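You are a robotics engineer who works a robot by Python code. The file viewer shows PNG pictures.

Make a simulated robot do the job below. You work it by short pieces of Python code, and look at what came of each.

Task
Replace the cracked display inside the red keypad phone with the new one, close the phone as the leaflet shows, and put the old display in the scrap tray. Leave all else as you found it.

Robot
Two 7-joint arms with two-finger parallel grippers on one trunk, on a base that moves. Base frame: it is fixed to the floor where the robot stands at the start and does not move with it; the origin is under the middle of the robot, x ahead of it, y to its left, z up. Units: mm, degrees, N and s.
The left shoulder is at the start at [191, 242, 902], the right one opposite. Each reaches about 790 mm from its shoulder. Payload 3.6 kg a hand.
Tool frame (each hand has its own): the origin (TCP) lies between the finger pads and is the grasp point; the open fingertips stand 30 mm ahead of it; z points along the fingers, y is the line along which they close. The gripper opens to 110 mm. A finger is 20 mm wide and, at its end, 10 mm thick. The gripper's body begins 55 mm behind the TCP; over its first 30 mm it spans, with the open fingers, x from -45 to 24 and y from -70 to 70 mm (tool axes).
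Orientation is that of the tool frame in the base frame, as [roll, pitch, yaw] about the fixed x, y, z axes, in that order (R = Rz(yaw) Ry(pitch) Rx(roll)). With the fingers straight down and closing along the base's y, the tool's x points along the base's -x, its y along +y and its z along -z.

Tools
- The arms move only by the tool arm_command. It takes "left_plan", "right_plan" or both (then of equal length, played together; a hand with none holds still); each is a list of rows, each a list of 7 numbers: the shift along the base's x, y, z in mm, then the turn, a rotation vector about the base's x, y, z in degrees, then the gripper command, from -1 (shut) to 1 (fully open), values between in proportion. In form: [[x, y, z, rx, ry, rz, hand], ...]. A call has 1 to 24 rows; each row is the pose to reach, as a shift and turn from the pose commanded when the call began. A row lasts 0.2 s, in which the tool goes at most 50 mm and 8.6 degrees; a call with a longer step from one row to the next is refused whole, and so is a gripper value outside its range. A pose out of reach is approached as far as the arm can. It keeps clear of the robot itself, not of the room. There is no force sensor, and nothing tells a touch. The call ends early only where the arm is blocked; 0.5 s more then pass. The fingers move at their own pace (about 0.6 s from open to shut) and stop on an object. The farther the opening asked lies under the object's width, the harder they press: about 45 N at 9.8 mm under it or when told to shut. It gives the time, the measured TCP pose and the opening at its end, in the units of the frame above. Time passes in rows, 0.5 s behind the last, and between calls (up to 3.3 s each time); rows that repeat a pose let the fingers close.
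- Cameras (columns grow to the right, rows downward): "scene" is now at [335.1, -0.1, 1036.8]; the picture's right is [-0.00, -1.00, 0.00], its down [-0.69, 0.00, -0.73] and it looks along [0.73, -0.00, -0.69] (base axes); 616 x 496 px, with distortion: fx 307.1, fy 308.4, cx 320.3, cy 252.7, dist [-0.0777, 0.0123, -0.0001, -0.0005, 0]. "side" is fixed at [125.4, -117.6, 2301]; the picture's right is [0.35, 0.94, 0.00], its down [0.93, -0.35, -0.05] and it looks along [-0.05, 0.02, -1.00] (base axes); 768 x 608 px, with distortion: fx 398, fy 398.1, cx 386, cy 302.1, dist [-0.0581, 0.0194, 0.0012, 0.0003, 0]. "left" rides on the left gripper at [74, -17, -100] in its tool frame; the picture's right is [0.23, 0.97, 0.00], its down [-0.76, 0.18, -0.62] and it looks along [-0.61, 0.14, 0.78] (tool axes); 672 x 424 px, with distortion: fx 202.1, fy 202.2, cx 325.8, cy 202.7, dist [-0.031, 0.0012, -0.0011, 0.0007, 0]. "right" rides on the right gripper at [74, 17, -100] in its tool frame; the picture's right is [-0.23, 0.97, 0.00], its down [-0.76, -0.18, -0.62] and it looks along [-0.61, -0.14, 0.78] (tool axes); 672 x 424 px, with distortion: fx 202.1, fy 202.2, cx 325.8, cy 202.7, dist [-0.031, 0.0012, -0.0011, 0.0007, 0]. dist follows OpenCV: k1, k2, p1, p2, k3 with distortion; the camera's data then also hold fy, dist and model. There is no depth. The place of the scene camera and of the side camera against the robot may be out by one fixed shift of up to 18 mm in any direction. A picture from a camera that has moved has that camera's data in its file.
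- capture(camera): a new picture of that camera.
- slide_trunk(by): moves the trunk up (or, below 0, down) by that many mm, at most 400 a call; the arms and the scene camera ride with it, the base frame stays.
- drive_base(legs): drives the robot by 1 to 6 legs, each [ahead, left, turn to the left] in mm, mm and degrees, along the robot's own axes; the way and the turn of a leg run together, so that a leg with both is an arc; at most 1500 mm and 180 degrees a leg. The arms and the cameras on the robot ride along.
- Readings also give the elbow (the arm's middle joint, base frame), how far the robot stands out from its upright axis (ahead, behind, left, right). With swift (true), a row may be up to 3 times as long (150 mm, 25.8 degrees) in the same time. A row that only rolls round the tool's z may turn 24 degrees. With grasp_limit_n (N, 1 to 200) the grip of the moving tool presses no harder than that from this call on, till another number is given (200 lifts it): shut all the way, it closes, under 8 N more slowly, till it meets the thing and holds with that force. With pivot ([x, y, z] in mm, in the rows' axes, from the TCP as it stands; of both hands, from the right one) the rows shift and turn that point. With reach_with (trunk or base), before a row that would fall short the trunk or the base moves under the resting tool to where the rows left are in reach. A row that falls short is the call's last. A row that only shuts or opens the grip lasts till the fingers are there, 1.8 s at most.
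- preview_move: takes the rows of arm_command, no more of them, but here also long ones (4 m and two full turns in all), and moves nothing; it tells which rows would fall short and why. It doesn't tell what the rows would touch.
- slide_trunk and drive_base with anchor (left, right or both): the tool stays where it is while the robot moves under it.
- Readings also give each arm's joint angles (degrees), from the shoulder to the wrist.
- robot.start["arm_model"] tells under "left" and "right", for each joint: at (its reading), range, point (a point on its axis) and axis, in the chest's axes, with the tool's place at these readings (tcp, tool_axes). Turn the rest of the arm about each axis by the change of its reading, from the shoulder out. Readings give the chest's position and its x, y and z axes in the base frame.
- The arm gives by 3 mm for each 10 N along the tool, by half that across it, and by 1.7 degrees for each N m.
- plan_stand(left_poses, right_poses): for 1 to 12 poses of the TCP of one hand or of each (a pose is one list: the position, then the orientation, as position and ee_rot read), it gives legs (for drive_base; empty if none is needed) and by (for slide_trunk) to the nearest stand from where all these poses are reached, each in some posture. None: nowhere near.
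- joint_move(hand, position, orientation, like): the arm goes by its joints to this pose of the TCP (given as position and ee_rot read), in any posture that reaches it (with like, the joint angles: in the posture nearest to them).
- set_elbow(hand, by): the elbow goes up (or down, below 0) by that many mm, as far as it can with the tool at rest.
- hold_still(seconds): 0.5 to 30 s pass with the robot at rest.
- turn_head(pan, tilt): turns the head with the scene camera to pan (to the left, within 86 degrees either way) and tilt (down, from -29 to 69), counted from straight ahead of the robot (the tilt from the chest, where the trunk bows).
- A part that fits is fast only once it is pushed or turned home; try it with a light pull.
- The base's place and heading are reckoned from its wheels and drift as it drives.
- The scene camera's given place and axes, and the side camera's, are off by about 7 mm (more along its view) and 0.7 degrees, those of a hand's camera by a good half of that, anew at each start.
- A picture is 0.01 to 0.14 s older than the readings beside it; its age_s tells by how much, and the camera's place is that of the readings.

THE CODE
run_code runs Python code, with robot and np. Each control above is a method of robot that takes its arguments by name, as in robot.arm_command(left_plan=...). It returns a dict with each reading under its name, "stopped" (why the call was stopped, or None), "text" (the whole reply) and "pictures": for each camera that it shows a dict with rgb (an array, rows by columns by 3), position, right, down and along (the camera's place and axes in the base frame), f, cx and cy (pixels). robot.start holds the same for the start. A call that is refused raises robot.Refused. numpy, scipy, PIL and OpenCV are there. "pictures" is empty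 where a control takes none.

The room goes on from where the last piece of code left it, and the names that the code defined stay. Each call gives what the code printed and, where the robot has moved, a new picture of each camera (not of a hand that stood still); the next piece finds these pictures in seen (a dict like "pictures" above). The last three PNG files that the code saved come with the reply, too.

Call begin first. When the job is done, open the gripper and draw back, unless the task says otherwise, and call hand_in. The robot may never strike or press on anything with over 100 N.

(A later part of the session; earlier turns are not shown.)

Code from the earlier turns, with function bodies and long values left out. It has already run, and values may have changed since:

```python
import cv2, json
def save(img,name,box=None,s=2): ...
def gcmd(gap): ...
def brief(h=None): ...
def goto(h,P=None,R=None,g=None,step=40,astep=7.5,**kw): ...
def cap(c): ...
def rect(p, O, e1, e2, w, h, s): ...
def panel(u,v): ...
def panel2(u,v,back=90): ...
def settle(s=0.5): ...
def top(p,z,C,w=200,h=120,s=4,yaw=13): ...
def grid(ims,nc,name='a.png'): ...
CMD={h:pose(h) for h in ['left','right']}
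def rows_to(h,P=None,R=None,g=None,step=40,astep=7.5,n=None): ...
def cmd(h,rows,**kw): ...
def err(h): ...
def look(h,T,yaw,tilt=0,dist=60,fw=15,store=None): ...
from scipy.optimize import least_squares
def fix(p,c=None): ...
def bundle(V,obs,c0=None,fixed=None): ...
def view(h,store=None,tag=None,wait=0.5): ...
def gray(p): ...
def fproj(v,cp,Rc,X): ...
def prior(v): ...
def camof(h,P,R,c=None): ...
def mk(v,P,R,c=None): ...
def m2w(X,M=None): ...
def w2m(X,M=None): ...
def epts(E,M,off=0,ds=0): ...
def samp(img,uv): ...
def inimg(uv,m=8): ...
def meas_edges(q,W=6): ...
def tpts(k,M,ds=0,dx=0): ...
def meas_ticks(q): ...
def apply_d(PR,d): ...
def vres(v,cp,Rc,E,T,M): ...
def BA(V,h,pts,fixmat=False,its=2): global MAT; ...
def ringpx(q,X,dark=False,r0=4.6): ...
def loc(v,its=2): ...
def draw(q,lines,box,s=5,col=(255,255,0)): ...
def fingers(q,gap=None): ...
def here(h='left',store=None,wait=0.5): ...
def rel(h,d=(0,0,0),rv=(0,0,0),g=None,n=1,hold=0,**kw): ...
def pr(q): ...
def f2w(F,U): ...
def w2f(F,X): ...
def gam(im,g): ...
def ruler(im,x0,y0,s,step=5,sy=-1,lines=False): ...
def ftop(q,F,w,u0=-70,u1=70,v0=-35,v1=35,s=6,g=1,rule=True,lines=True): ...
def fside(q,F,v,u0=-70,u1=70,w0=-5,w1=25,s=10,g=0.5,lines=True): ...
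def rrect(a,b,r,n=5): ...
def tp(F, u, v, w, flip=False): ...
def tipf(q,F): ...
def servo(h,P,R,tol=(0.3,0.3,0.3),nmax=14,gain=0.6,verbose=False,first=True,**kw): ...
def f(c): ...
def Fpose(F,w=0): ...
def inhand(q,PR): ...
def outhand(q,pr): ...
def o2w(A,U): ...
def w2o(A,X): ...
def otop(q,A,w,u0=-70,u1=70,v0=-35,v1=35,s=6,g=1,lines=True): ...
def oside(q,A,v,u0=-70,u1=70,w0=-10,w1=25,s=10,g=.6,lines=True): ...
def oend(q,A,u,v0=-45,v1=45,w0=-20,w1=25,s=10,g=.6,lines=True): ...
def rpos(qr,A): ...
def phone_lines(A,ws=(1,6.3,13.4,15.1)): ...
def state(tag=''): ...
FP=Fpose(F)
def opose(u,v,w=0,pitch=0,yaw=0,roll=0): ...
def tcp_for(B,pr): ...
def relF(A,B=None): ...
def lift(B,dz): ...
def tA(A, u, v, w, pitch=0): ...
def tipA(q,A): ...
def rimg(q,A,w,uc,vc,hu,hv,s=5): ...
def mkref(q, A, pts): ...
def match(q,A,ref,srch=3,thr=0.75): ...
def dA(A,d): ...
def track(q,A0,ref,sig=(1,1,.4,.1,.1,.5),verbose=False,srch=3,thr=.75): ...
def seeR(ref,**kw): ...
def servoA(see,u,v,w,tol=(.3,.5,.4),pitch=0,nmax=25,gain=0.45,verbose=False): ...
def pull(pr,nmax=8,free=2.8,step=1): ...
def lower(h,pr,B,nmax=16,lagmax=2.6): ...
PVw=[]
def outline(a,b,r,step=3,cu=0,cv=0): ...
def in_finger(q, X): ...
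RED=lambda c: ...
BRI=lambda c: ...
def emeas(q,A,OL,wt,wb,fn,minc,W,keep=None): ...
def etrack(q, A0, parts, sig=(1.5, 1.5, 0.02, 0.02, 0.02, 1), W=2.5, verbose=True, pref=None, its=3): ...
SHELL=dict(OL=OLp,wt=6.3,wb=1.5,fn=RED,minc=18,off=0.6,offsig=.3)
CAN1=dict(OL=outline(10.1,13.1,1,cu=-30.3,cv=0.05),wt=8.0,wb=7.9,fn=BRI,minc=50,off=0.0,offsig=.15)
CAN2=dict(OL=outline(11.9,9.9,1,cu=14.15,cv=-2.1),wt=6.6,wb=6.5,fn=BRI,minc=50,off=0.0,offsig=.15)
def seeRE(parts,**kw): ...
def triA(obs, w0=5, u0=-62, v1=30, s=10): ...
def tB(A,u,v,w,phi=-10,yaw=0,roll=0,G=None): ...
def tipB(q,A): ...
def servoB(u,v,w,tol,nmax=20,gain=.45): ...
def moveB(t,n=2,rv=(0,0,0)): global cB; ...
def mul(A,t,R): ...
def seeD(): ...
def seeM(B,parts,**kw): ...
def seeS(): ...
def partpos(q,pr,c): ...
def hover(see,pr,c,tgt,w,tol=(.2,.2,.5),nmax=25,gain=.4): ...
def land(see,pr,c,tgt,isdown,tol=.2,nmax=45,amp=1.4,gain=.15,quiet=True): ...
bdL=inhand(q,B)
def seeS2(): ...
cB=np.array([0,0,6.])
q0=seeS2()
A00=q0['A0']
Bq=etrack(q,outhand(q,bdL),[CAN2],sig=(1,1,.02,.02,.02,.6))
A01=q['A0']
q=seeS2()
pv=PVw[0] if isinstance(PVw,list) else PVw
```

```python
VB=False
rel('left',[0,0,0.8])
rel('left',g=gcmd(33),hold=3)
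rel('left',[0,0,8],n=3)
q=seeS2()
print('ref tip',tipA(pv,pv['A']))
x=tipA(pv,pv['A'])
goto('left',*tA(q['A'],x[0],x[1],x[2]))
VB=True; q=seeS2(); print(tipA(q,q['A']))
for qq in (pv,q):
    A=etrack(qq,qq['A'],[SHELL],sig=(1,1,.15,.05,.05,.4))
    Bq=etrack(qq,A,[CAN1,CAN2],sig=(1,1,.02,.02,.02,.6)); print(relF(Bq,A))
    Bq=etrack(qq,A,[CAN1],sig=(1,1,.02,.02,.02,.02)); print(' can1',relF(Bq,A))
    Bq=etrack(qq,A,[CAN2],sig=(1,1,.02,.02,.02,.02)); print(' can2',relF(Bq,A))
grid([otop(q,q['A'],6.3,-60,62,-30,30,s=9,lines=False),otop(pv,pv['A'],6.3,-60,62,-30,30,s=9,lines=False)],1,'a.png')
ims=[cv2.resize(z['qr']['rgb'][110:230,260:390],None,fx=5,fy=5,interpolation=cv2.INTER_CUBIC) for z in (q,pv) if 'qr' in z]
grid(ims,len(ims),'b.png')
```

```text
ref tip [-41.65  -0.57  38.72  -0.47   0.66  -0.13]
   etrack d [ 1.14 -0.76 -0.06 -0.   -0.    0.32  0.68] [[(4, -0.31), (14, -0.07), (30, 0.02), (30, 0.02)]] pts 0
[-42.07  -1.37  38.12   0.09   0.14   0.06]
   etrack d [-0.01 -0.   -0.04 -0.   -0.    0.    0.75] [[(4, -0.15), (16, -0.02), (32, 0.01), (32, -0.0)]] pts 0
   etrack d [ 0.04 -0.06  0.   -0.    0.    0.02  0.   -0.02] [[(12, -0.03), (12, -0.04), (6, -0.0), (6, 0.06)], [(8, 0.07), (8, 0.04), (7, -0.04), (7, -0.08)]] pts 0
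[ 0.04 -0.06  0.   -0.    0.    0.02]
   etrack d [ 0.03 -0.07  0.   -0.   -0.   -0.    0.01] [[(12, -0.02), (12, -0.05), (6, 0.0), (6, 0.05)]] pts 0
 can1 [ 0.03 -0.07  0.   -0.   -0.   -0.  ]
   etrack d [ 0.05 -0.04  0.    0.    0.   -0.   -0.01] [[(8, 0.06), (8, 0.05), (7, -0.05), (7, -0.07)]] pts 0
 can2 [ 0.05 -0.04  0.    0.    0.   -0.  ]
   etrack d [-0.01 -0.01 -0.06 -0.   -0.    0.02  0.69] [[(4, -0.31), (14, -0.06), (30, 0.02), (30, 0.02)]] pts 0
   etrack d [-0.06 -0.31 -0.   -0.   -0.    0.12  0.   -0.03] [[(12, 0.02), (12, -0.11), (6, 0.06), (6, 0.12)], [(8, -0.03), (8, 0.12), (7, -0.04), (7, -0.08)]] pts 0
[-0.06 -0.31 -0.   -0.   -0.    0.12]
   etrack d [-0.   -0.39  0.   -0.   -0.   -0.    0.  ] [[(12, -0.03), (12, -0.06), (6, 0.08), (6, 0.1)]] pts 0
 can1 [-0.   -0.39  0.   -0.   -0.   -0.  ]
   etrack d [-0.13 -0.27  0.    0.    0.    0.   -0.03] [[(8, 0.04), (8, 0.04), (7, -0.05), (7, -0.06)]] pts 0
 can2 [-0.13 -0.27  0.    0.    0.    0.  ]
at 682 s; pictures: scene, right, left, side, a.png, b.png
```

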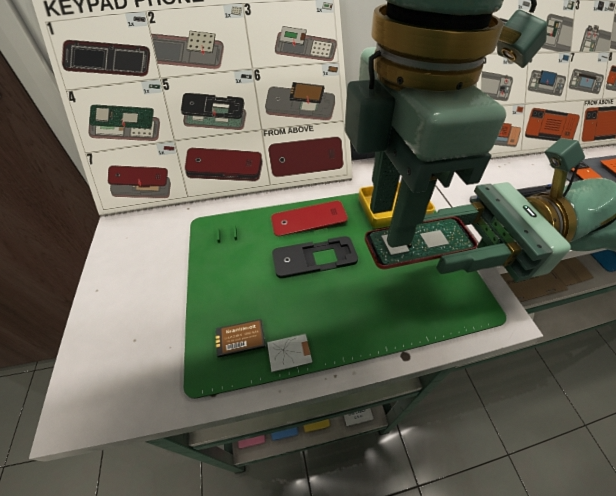

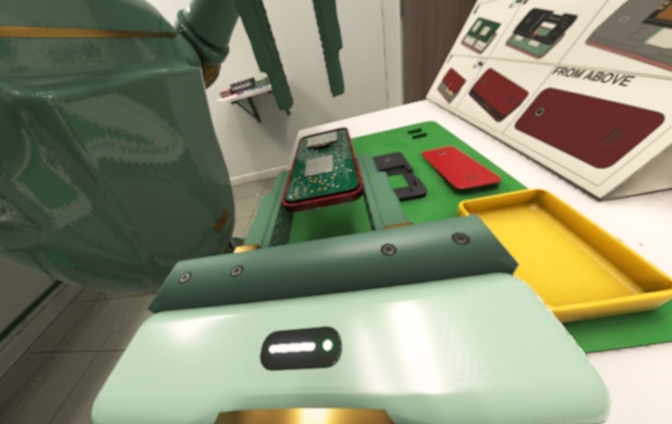

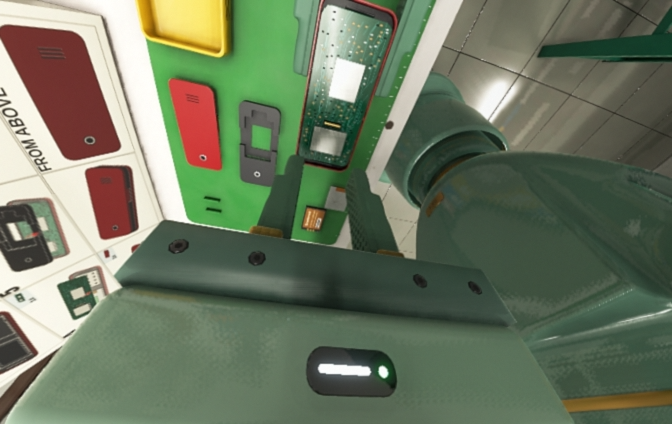

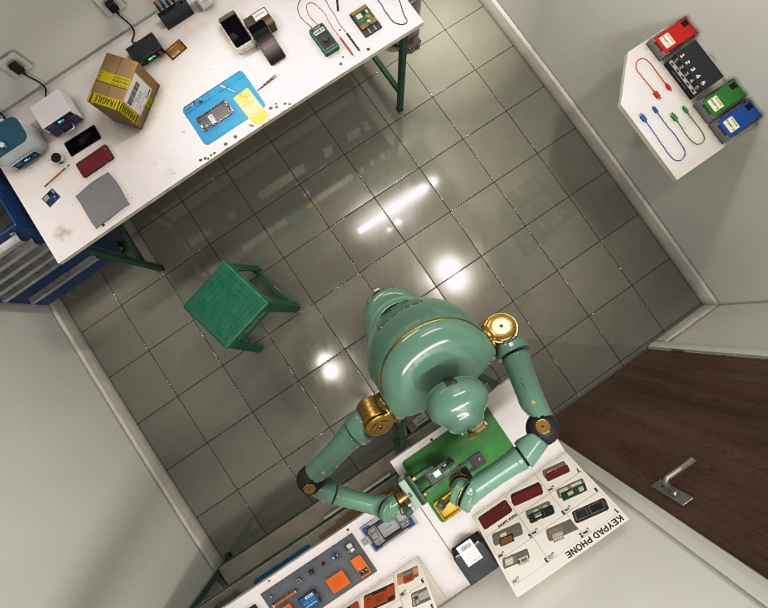

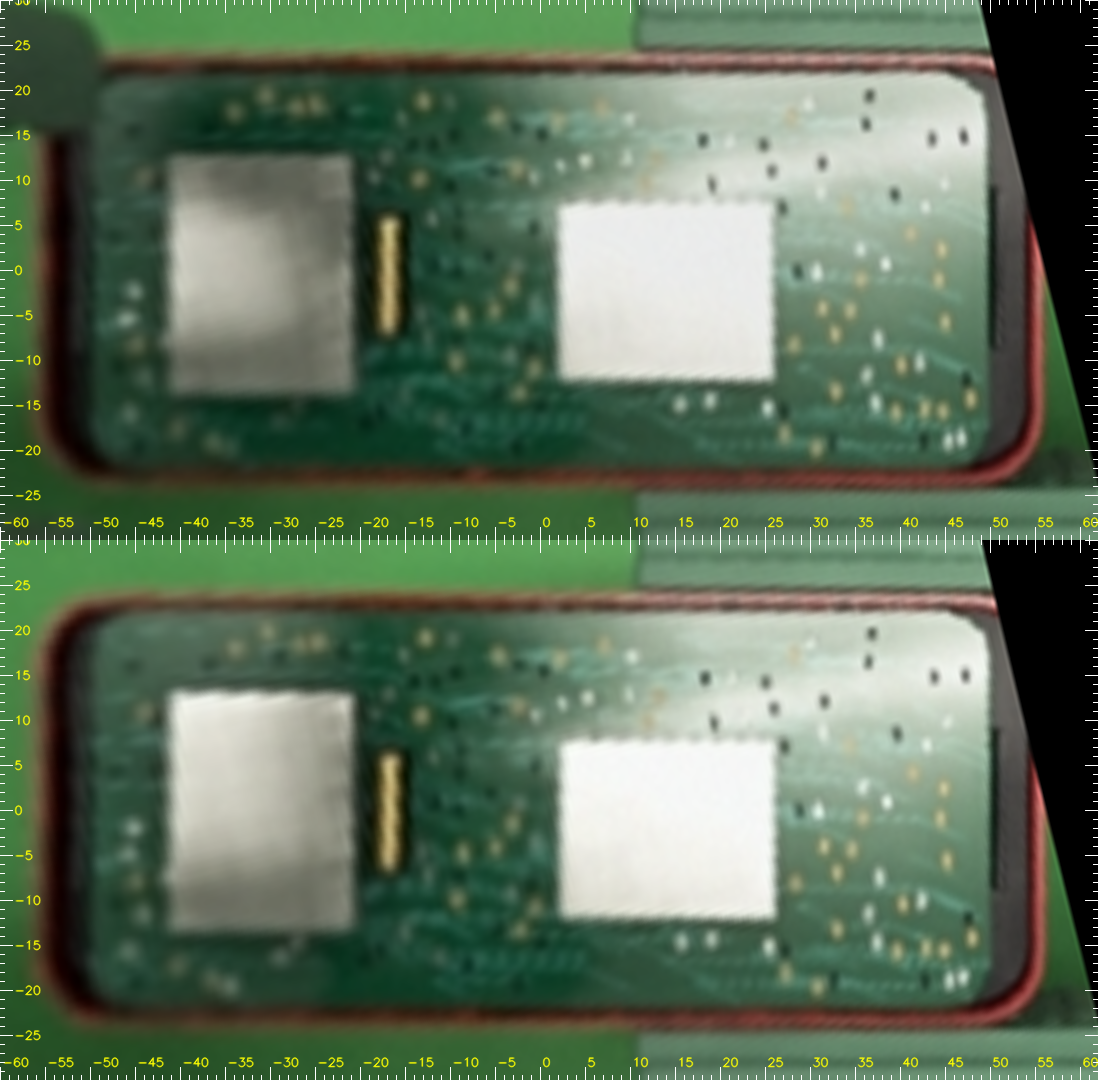

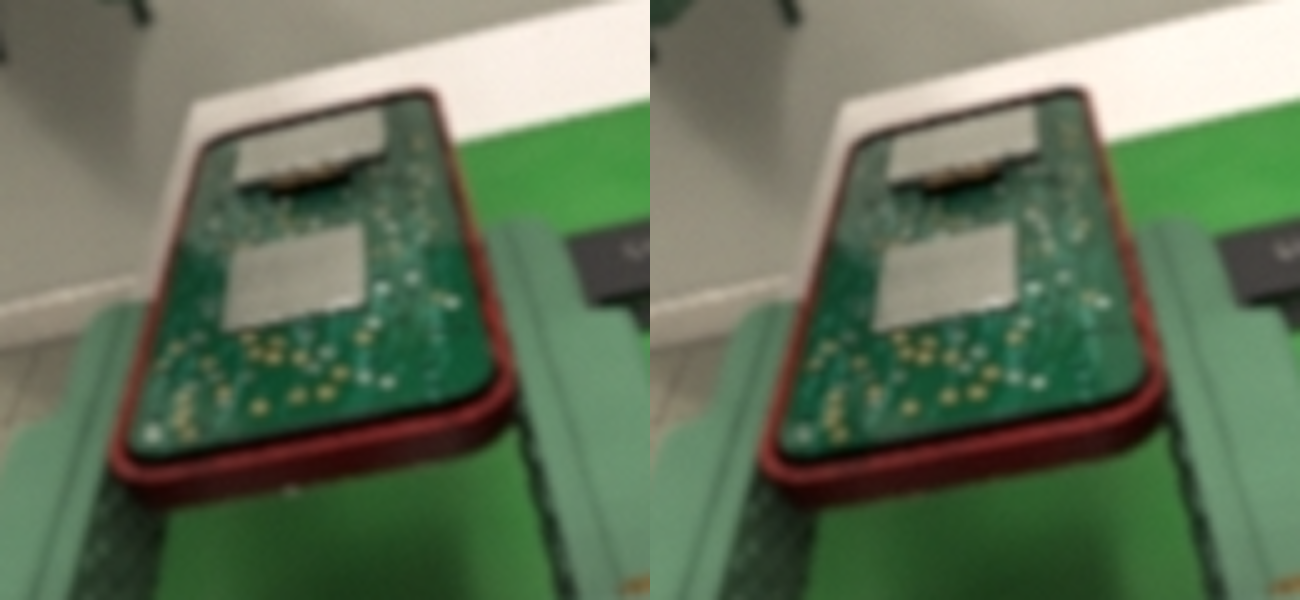

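```python
VB=False
BS=[q]
A=q['A']
goto('left',*tA(A,-12,0,20),g=gcmd(60))
q=servoA(seeS2,-12,0,10,tol=(.8,.6,.8))
q=servoA(seeS2,-12,0,2.0,tol=(.8,.3,.35))
brief()
save(q['qr']['rgb'],'b.png',(230,80,420,240),s=5)
```

```text
servoA 4 [-12.72  -0.28  10.31  -0.16   0.01   0.59]
servoA 5 [-11.86   0.22   2.16  -0.21  -0.03   0.59]
left [655.2, -116.7, 923.1] [179.6, -0.2, -75.1] gap 60.3 J [133.1, -16.3, -96.0, 73.6, -96.1, 102.2, -32.2] elb [552.2, 155.1, 1127.3] t 692.8
right [668.2, -167.1, 888.2] [-65.3, -89.6, -10.3] gap 47.4 J [65.3, 78.8, -65.1, 114.6, -24.3, 66.8, -124.2] elb [508.4, -541.7, 963.3] t 692.8
at 693 s; pictures: scene, left, side, b.png
```

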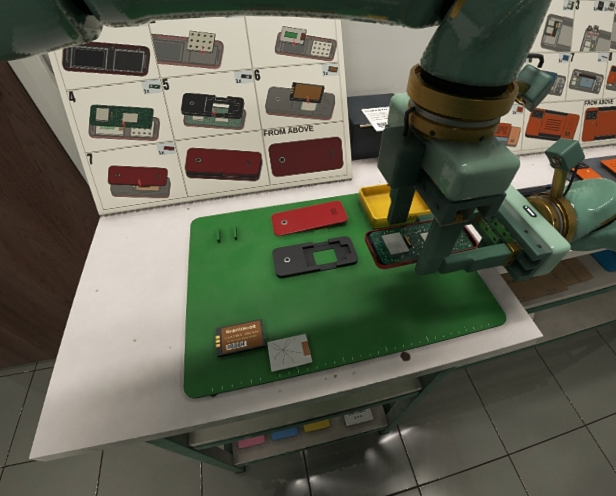

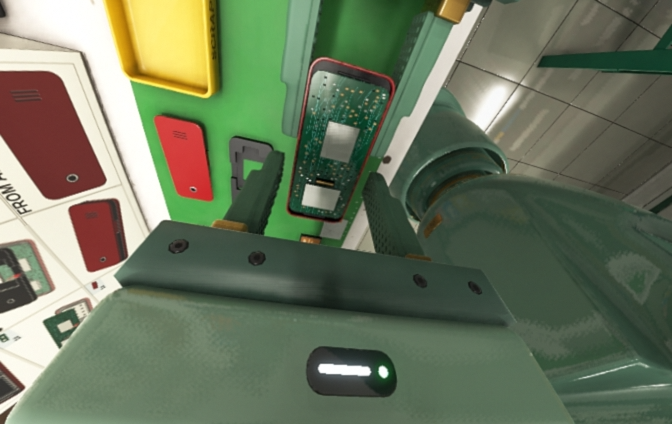

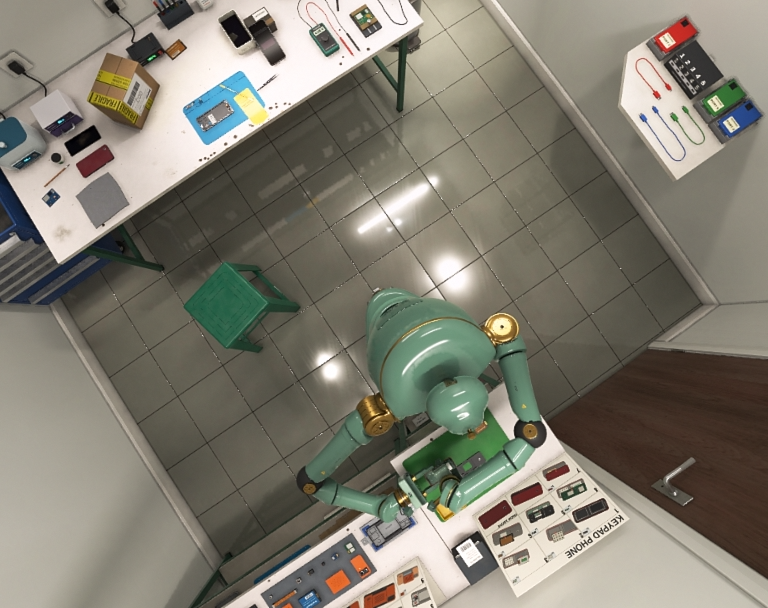

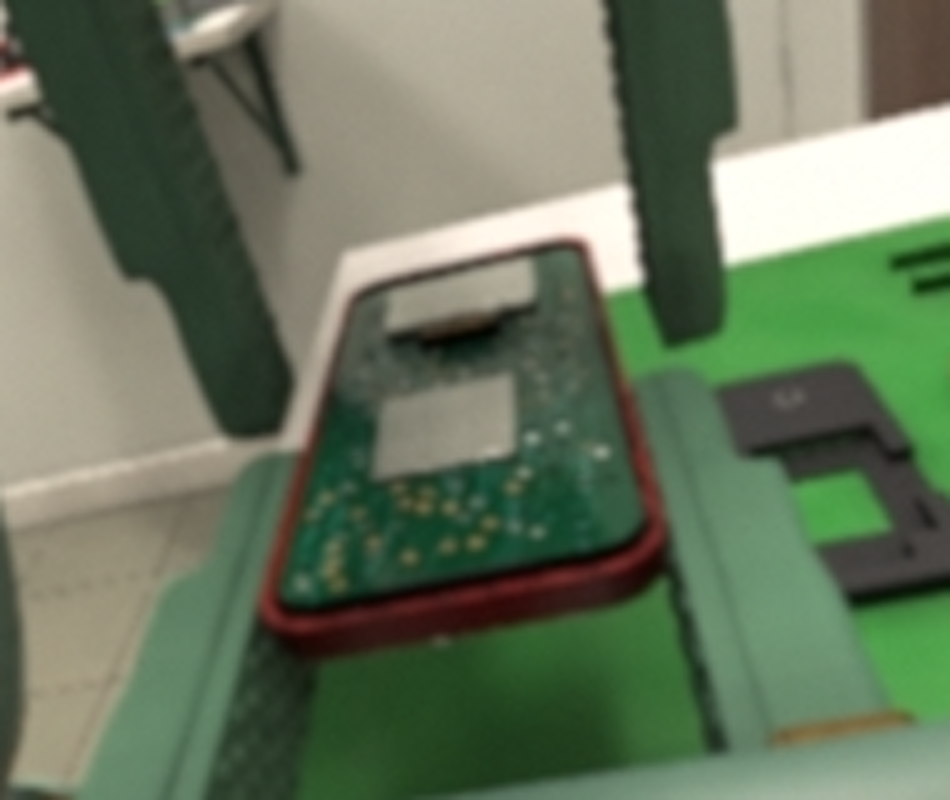

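```python
rel('left',g=gcmd(52),hold=1)
rel('left',g=-1,hold=6,grasp_limit_n=30)
VB=True; q=seeS2(); print(tipA(q,q['A'])); brief()
save(q['qr']['rgb'],'b.png',(230,80,420,240),s=5)
```

```text
etrack d [ 1.35 -0.5  -0.1  -0.01 -0.02  0.15  0.52] [[(16, -0.04), (14, -0.09), (15, 0.04), (21, 0.04)]] pts 0
[-11.76   0.29   1.64  -0.18   0.09   0.48]
left [655.1, -117.1, 923.3] [179.7, 0.0, -75.3] gap 47.1 J [133.1, -16.4, -96.0, 73.4, -96.0, 102.3, -32.3] elb [551.4, 156.0, 1123.5] t 696.1
right [668.0, -167.2, 888.3] [-56.3, -89.6, -19.4] gap 47.4 J [65.3, 78.8, -65.1, 114.6, -24.3, 66.9, -124.3] elb [508.4, -541.7, 963.3] t 696.1
at 696 s; pictures: scene, right, left, side, b.png
```

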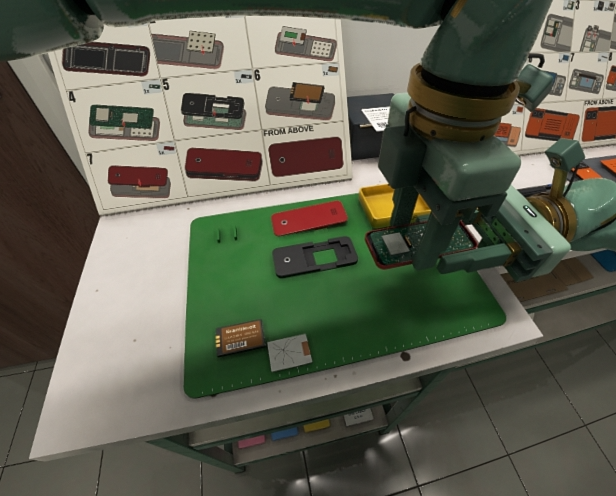

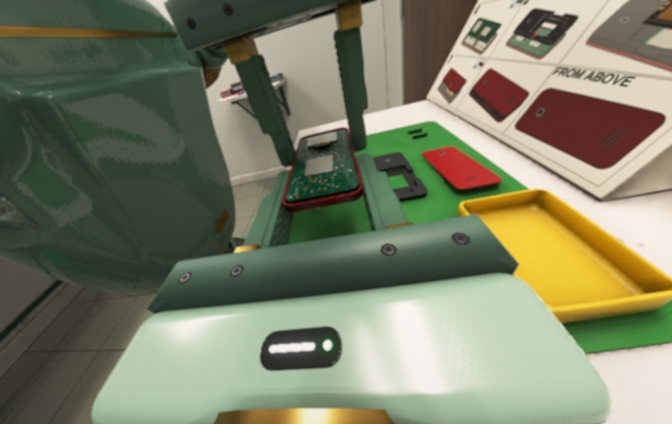

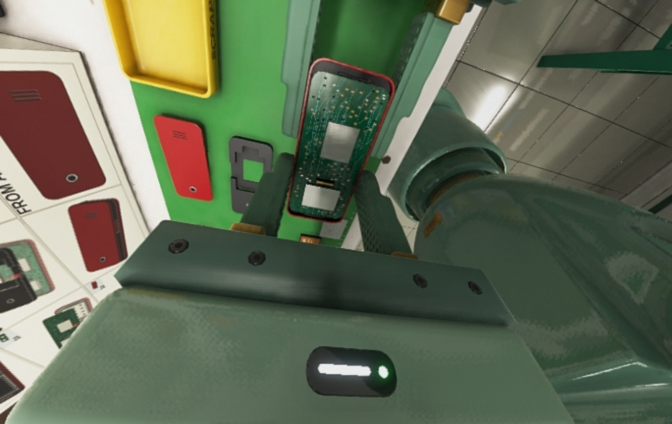

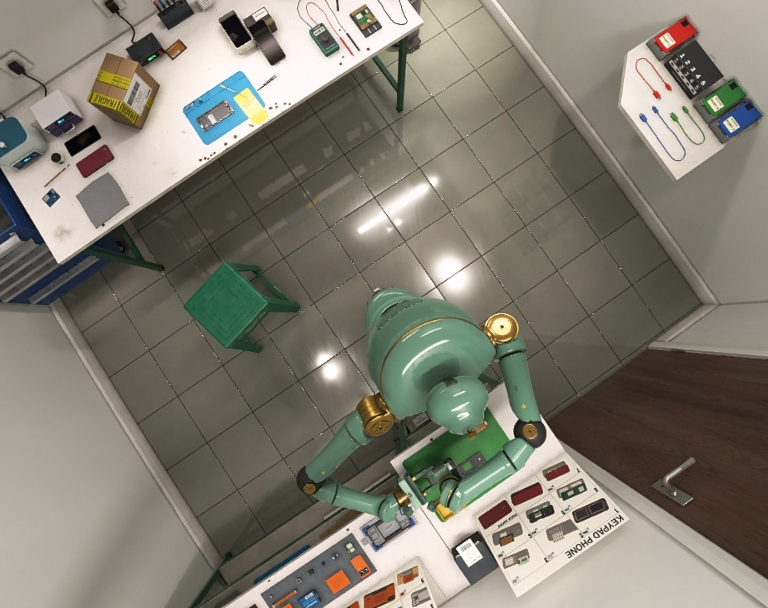

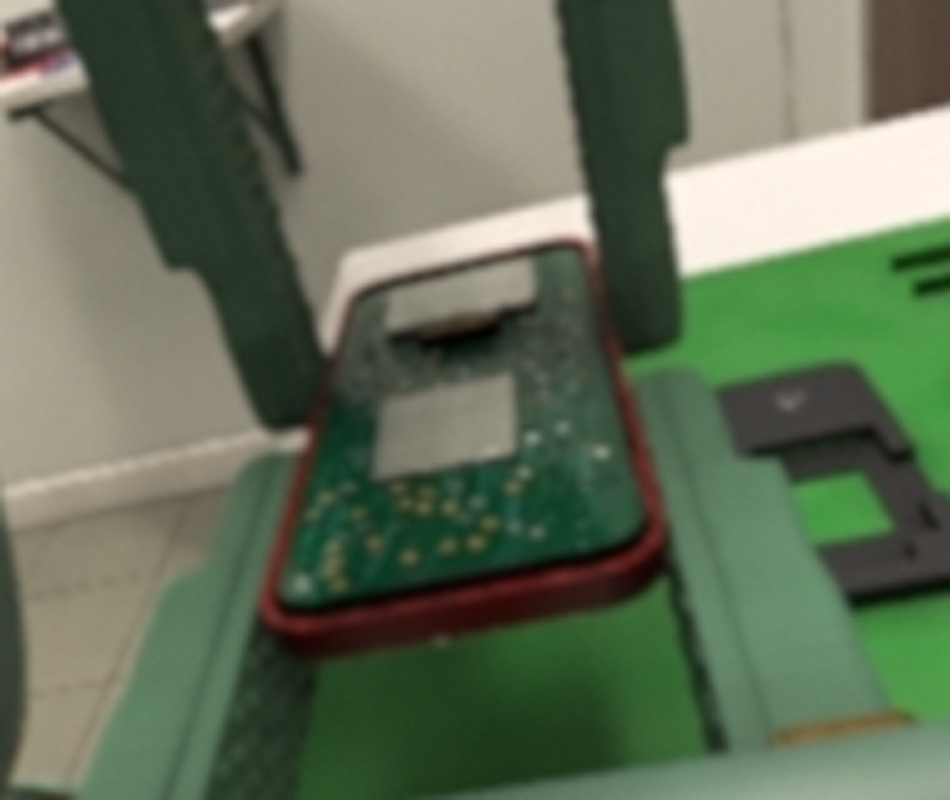

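```python
shL=inhand(q,q['A'])
rel('right',g=gcmd(64),hold=4)
q=here(); A=etrack(q,outhand(q,shL),[SHELL],sig=(1,1,.15,.05,.05,.4)); print(tipA(q,A))
assert abs(tipA(q,A)[:3]-[-11.8,0.1,1.7]).max()<1
rel('right',FP[1].apply([70,0,0]),n=6)
q=here(); A=etrack(q,outhand(q,shL),[SHELL],sig=(1,1,.15,.05,.05,.4)); print(tipA(q,A)); shL=inhand(q,A)
brief()
p=cap('right'); save(p['rgb'],'b.png',(230,40,420,200),s=5)
```

```text
etrack d [ 0.01 -0.02 -0.04 -0.   -0.01  0.    0.48] [[(16, -0.02), (13, 0.0), (15, 0.01), (21, 0.01)]] pts 0
[-11.77   0.31   1.68  -0.18   0.1    0.48]
   etrack d [ 0.04 -0.02 -0.02 -0.   -0.    0.01  0.47] [[(16, 0.0), (13, 0.01), (15, -0.0), (21, 0.01)]] pts 0
[-11.8    0.31   1.67  -0.18   0.09   0.48]
left [655.6, -116.8, 923.1] [179.7, 0.0, -75.3] gap 47.1 J [133.0, -16.5, -96.1, 73.3, -96.0, 102.3, -32.4] elb [551.4, 156.0, 1123.5] t 700.3
right [684.6, -237.2, 889.3] [-59.1, -89.6, -17.0] gap 64.5 J [63.2, 84.1, -63.6, 105.7, -27.2, 83.5, -132.6] elb [489.7, -553.2, 981.5] t 700.3
at 700 s; pictures: scene, right, side, b.png
```

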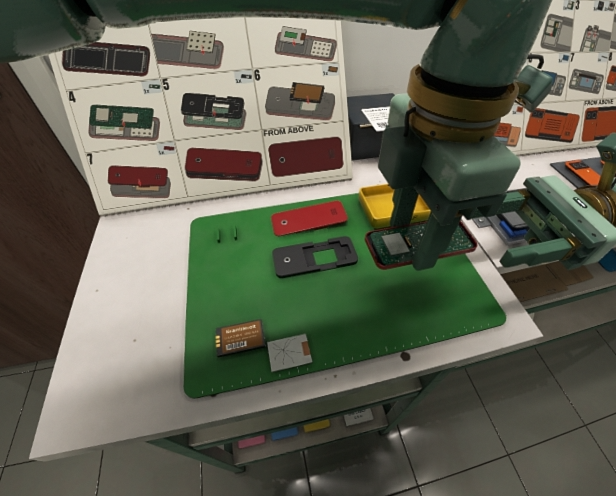

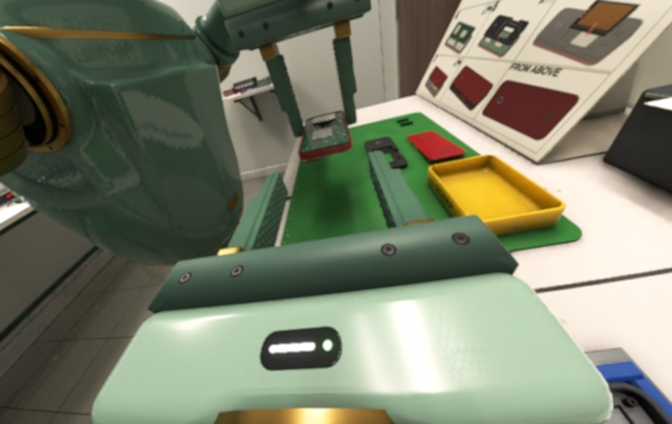

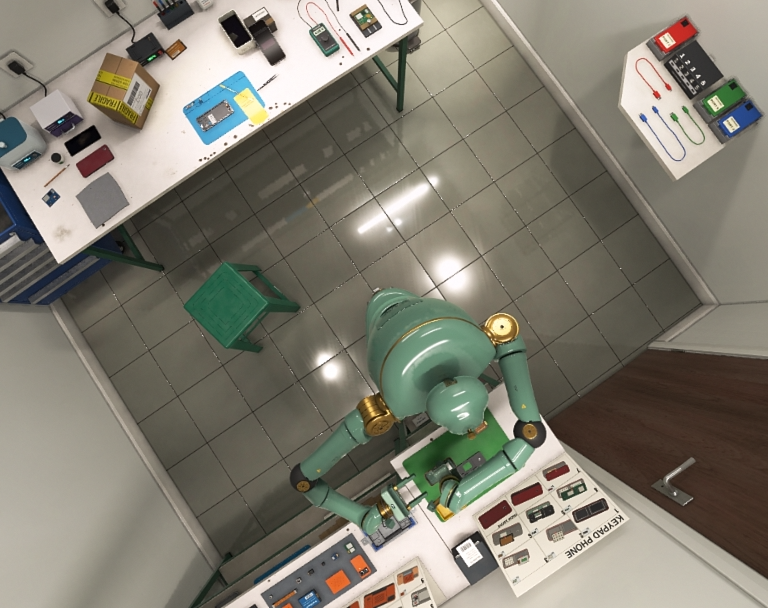

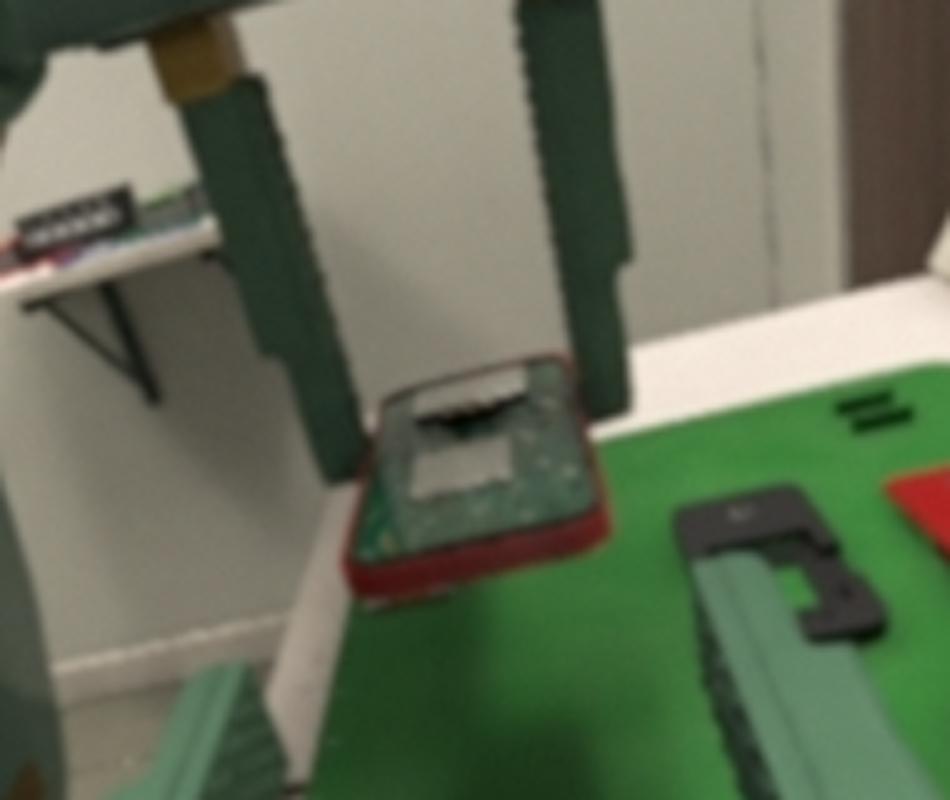

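```python
goto('left',*tcp_for(opose(0,0,60),shL),step=15)
goto('left',*tcp_for(opose(0,0,12),shL),step=12)
q=servo('left',*tcp_for(opose(0,0,5),shL),tol=(.7,.7,.7))
print(relF(outhand(q,shL)))
q=lower('left',shL,FP)
A=etrack(q,outhand(q,shL),[SHELL],sig=(1,1,.15,.05,.05,.4)); print(relF(A))
brief()
```

```text
servo 1 left over [-0.6  -0.66  0.04] [ 0.16 -0.11 -0.43] (55, 13) cmd-true [-0.36  0.35  0.87]
[-0.52  0.67  4.99 -0.15 -0.13  0.43]
   [-0.3   1.26  2.3  -0.21 -0.15  0.44] lag 0.3
   [ 0.7   0.47  1.54 -0.16 -0.17  0.42] lag 0.53
   [-0.47 -0.09  0.2  -0.15 -0.16  0.43] lag 0.2
   [-0.44 -0.13  0.22 -0.15 -0.16  0.43] lag 1.21
   etrack d [ 0.   -0.01 -0.08  0.   -0.02  0.11  0.49] [[(16, -0.03), (16, -0.06), (15, 0.04), (20, 0.03)]] pts 0
[-0.44 -0.14  0.14 -0.15 -0.18  0.53]
left [635.3, -40.0, 835.5] [179.7, 0.0, -75.3] gap 47.1 J [120.8, -2.0, -101.1, 95.2, -106.2, 92.7, -20.8] elb [570.7, 234.7, 1079.6] t 709.8
right [684.6, -237.1, 889.3] [-59.3, -89.5, -16.6] gap 64.5 J [62.5, 82.9, -64.3, 104.3, -27.8, 83.9, -133.4] elb [489.5, -549.4, 984.7] t 709.8
at 710 s; pictures: scene, left, side
```

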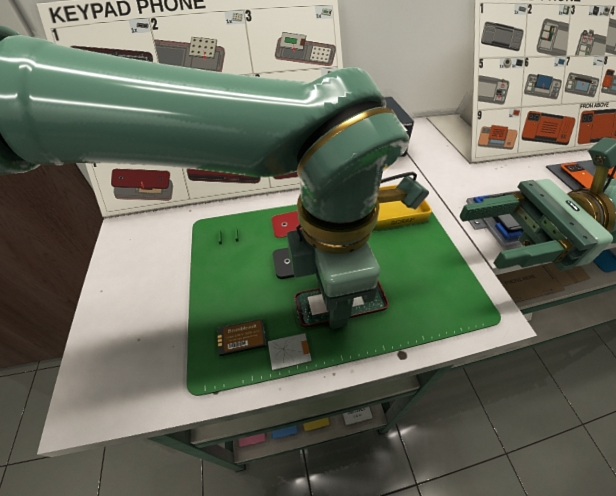

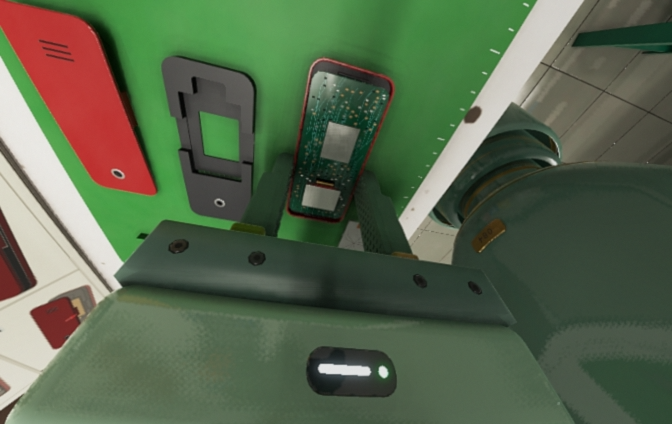

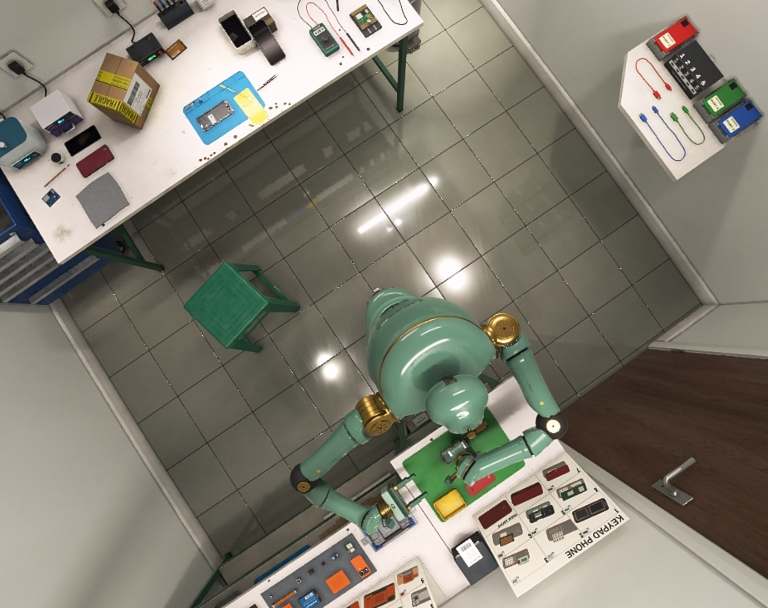

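```python
rel('left',g=gcmd(57),hold=3)
q=here(); AS=etrack(q,A,[SHELL],sig=(1,1,.3,.3,.5,.6)); print(relF(AS))
rel('left',[0,0,30],n=4)
SV=[]
for (u,v,w) in [(-12,0,32),(-45,0,35)]:
    goto('left',*tA(FP,u,v,w),g=gcmd(70)); q=here(store=SV); A_=etrack(q,AS,[SHELL],sig=(1,1,.3,.3,.5,.6)); print(relF(A_)); q['A']=A_
    Bq=etrack(q,A_,[CAN1,CAN2],sig=(1,1,.02,.02,.02,.6)); print(' board',relF(Bq,A_))
grid([otop(z,z['A'],6.3,-60,62,-30,30,s=9,lines=False) for z in SV],1,'a.png')
p=cap('right'); save(p['rgb'],'b.png',(260,120,420,240),s=6)
```

```text
etrack d [ 0.8   0.43 -0.06  0.13  0.62 -0.18  0.59] [[0, (16, 0.01), (32, 0.01), (32, -0.02)]] pts 0
[ 0.36  0.3   0.08 -0.02  0.45  0.36]
   etrack d [-0.9  -0.03 -0.25 -0.04 -0.6   0.15  0.72] [[(16, -0.05), (16, -0.05), (32, 0.01), (32, 0.02)]] pts 0
[-0.54  0.26 -0.15 -0.06 -0.16  0.51]
   etrack d [-0.05 -0.32  0.    0.    0.    0.22  0.07  0.01] [[(12, 0.0), (12, 0.04), (6, -0.01), (6, 0.03)], [(8, 0.06), (8, 0.02), (7, -0.06), (7, -0.03)]] pts 0
 board [-0.05 -0.32  0.    0.    0.    0.22]
   etrack d [-0.25 -0.09  0.01  0.06  0.21 -0.04  0.6 ] [[0, (16, -0.01), (31, 0.0), (32, -0.01)]] pts 0
[0.11 0.21 0.1  0.03 0.66 0.32]
   etrack d [-0.55 -0.45 -0.   -0.   -0.    0.13 -0.07 -0.09] [[(12, 0.09), (12, -0.25), (6, 0.0), (6, 0.04)], [(8, -0.26), (8, 0.34), (7, -0.04), (7, -0.05)]] pts 0
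 board [-0.55 -0.45 -0.   -0.   -0.    0.13]
at 715 s; pictures: scene, left, side, a.png, b.png
```

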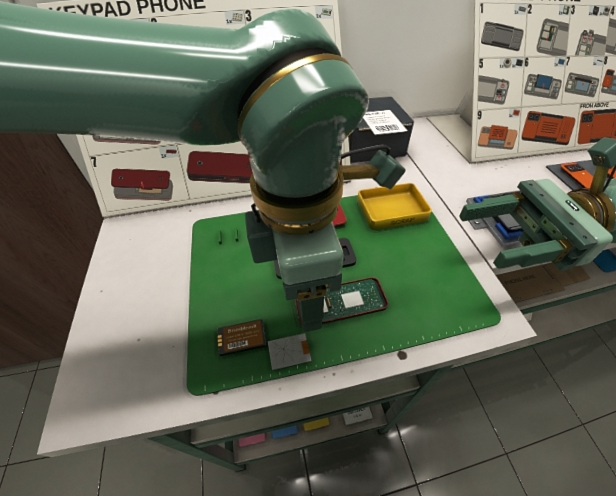

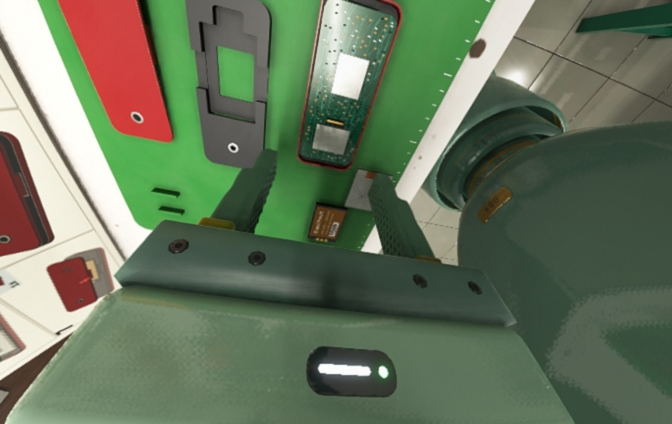

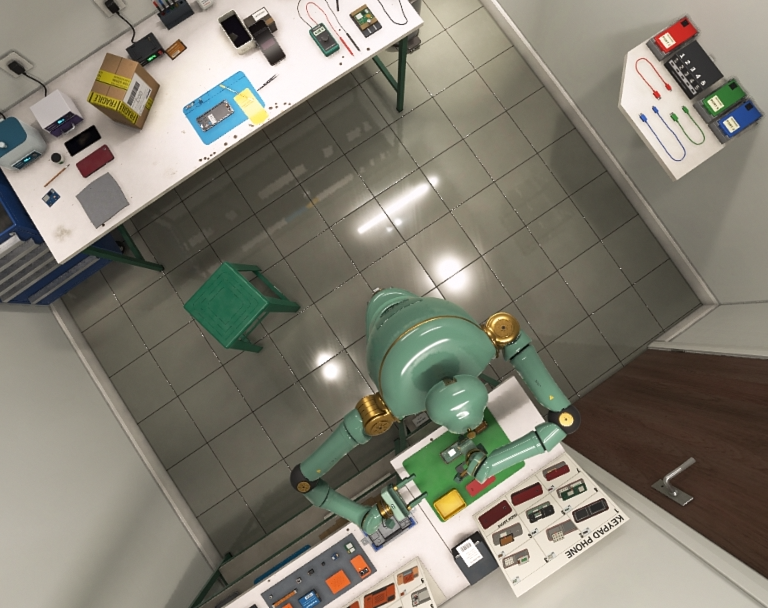

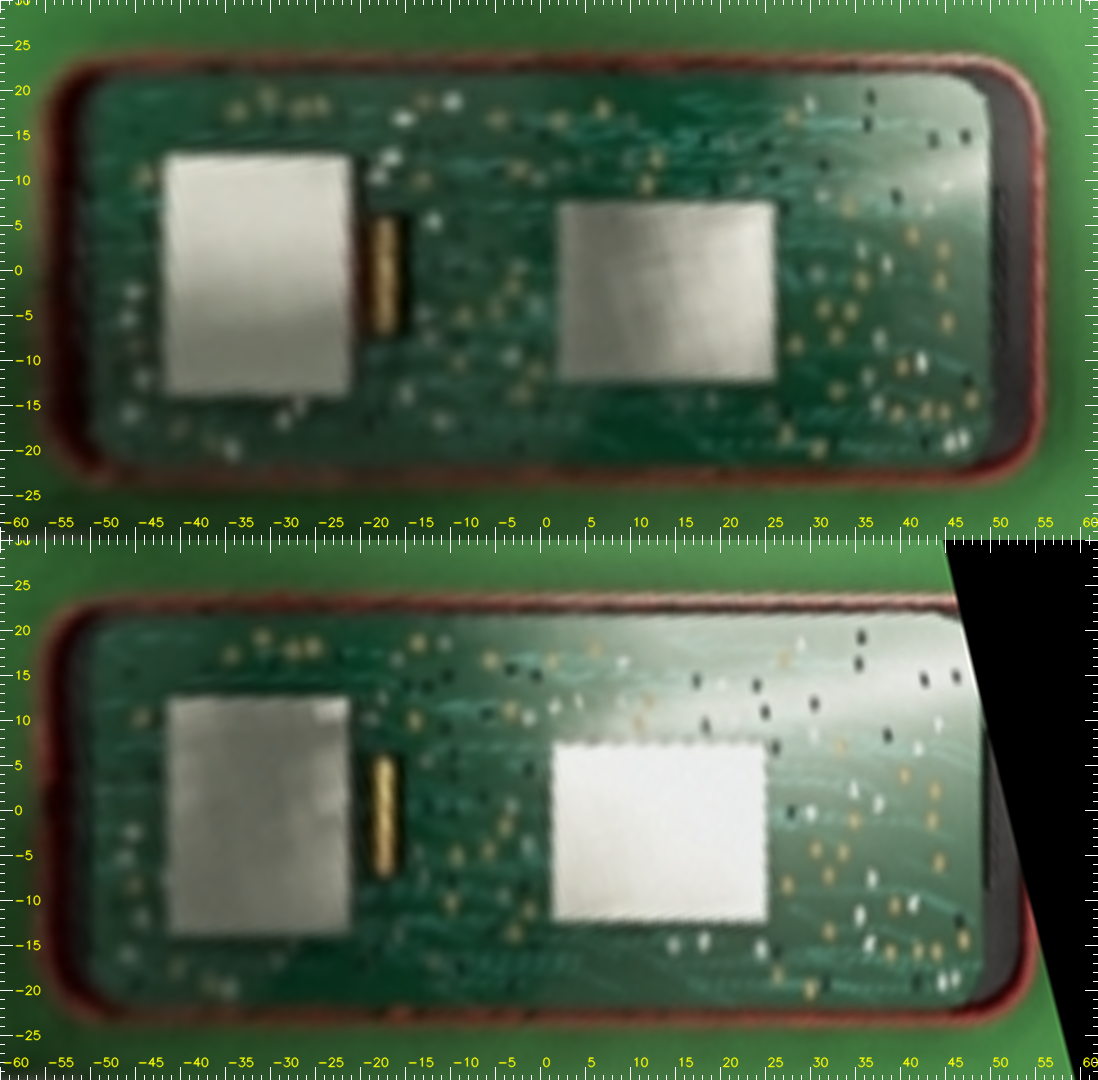

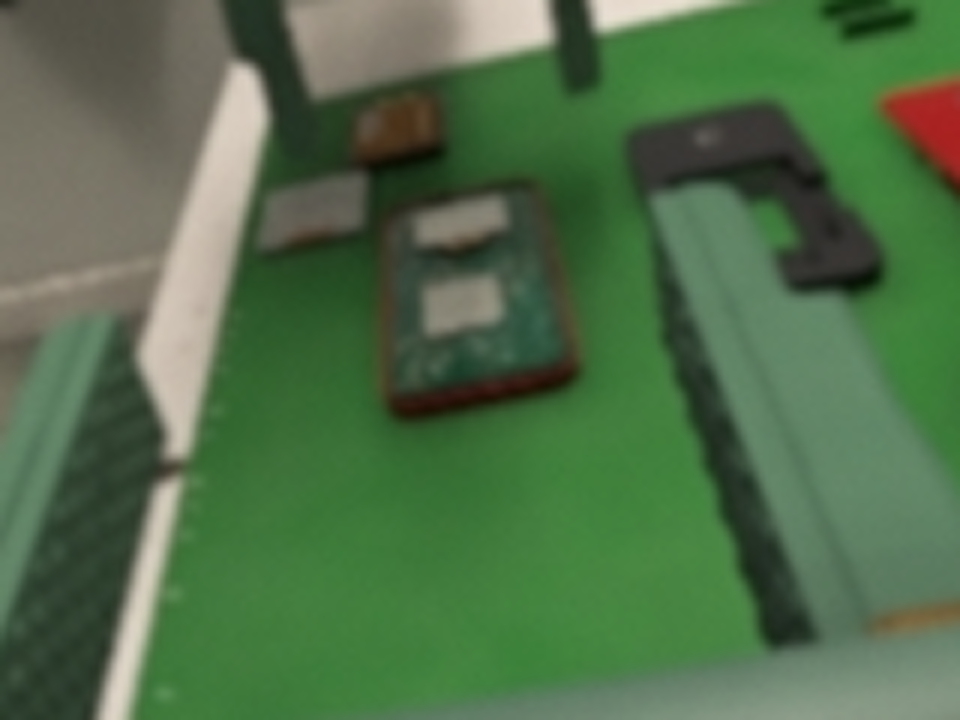

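```python
for (u,v,w) in [(-20,0,45),(30,0,40),(0,25,30),(0,-25,30)]:
    goto('left',*tA(FP,u,v,w),g=gcmd(90)); q=here(store=SV)
def mfit(Q,A0,parts,sig,W=2.5,its=3):
    n=len(parts); d0=np.r_[np.zeros(6),[p.get('off',0) for p in parts]]; d=d0.copy(); sig=np.r_[sig,[p.get('offsig',.3) for p in parts]]
    for it in range(its):
        A=dA(A0,d[:6]); D=[]
        for q in Q:
            for k,p in enumerate(parts):
                O=emeas(q,A,p['OL'],p['wt'],p['wb'],p['fn'],p['minc'],W,p.get('keep'))
                if len(O): D.append((q['position'],k,O))
        def e(d):
            B=dA(A0,d[:6]); out=[]
            for cp,k,O in D:
                c=w2o(B,cp); x=w2o(B,O[:,6:]); x=c+(x-c)*((O[:,2]-c[2])/(x[:,2]-c[2]))[:,None]
                out.append(((x-O[:,:3])*O[:,3:6]).sum(1)-d[6+k])
            return np.concatenate(out)
        def f(d):
            r=e(d)/0.3; r=np.sign(r)*np.sqrt(np.log1p(r*r)); return np.r_[r,(d-d0)/sig]
        d=least_squares(f,d).x
    r=e(d); print('   mfit',relF(dA(A0,d[:6])),'off',d[6:],'n',len(r),'mad',np.median(abs(r)).round(2))
    return dA(A0,d[:6])
AS=mfit(SV,opose(-.5,.2,0,yaw=.5),[SHELL],(1,1,1,1,1,1))
Bq=mfit(SV,AS,[CAN1,CAN2],(1,1,1,1,1,1)); print(relF(Bq,AS))
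for c in (CAN1,CAN2):
    Bq=mfit(SV,AS,[c],(1,1,1,.02,.02,.02)); print(relF(Bq,AS))
print(len(PVw))
Q=[z for z in PVw]
print([tipA(z,z['A'])[:3] for z in Q])
```

```text
mfit [-0.58  0.17 -0.37 -0.43 -0.04  0.5 ] off [0.77] n 467 mad 0.11
   mfit [-0.59 -0.11 -0.12 -0.26  0.18  0.69] off [0.03 0.01] n 396 mad 0.09
[-0.01 -0.29  0.25  0.17  0.22  0.19]
   mfit [-0.14 -0.17  0.61 -0.43 -0.04  0.5 ] off [-0.01] n 216 mad 0.09
[ 0.44 -0.35  0.98  0.    0.    0.  ]
   mfit [-0.7  -0.12 -0.48 -0.43 -0.04  0.5 ] off [0.03] n 180 mad 0.07
[-0.12 -0.29 -0.11  0.    0.    0.  ]
4
[array([-41.65,  -0.57,  38.72]), array([-27.85,  40.21,  31.4 ]), array([-25.78, -30.16,  29.61]), array([11.53,  0.21, 30.3 ])]
at 721 s; pictures: scene, left, side
```

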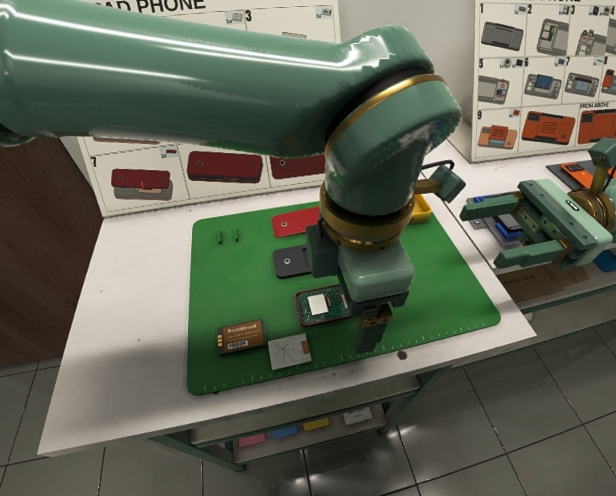

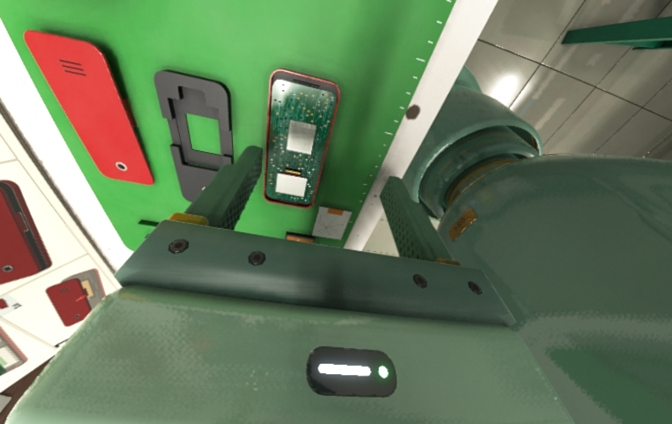

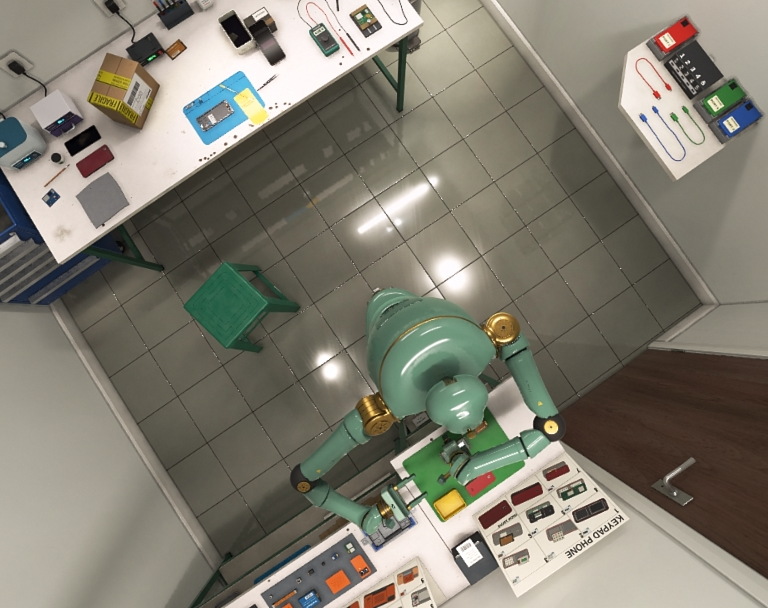

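```python
A_=mfit(PVw,PVw[0]['A'],[SHELL],(1,1,1,1,1,1))
Bq=mfit(PVw,A_,[CAN1,CAN2],(1,1,1,1,1,1)); print(relF(Bq,A_))
for c in (CAN1,CAN2):
    Bq=mfit(PVw,A_,[c],(1,1,1,.02,.02,.02)); print(relF(Bq,A_))
# texture-based height of the board surface
pts=[(-45,-4,6.3,3.5),(-31,18,6.3,3.5),(-36,-18,6.3,3),(-7,-6,6.3,4),(-8,15,6.3,4),(32,-6,6.3,4),(42,-16,6.3,4),(42,0,6.3,4),(18,-15,6.3,3)]
def tri(Q,A,ref_q,pts):
    ref=mkref(ref_q,A,pts); out=[]
    for r in ref:
        X=[];Y=[]
        for q in Q:
            M=match(q,A,[r],2.5,0.6)
            if M and not in_finger(q,o2w(A,r[0][None]))[0]:
                c=w2o(A,q['position']); s=(r[0][:2]-c[:2])/(c[2]-r[0][2])
                X+= [[1,0,s[0]],[0,1,s[1]]]; Y+=list(M[0][2][:2])
        if len(X)>=6:
            x,*_=np.linalg.lstsq(np.array(X),np.array(Y),rcond=None); print(r[0],len(X)//2,'dh',x[2].round(2),'res',np.std(np.array(X)@x-Y).round(2))
print('before'); tri(PVw,A_,PVw[3],pts)
print('now'); tri(SV,AS,SV[0],pts)
```

```text
mfit [78.9  -0.23 88.63 -1.8   0.31  0.12] off [0.82] n 299 mad 0.13
   mfit [79.25 -0.02 90.19 -1.11 -0.47  0.51] off [-0.04 -0.05] n 244 mad 0.18
[ 0.33  0.16  1.57  0.68 -0.78  0.38]
   mfit [79.64 -0.21 90.56 -1.79  0.31  0.12] off [-0.11] n 129 mad 0.15
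[ 0.73 -0.04  1.94  0.    0.    0.  ]
   mfit [79.   -0.09 89.9  -1.8   0.31  0.12] off [-0.05] n 114 mad 0.15
[ 0.09  0.1   1.27  0.   -0.    0.  ]
before
[-45.   -4.    6.3] 3 dh 2.68 res 0.31
[-31.   18.    6.3] 3 dh 2.26 res 0.21
[-36.  -18.    6.3] 3 dh -1.8 res 0.21
[-7.  -6.   6.3] 3 dh 1.45 res 0.14
[-8.  15.   6.3] 3 dh 1.72 res 0.19
[32.  -6.   6.3] 3 dh 1.87 res 0.2
[ 42.  -16.    6.3] 3 dh 1.76 res 0.18
[ 18.  -15.    6.3] 3 dh 1.36 res 0.14
now
[-45.   -4.    6.3] 5 dh 2.4 res 0.11
[-31.   18.    6.3] 6 dh 0.17 res 0.08
[-36.  -18.    6.3] 6 dh -0.59 res 0.27
[-7.  -6.   6.3] 6 dh -0.14 res 0.06
[-8.  15.   6.3] 6 dh -0.07 res 0.08
[32.  -6.   6.3] 6 dh -0.43 res 0.07
[ 42.  -16.    6.3] 6 dh -0.66 res 0.06
[42.   0.   6.3] 6 dh -0.22 res 0.09
[ 18.  -15.    6.3] 6 dh -0.29 res 0.13
at 721 s; pictures: none, as the robot has not moved
```

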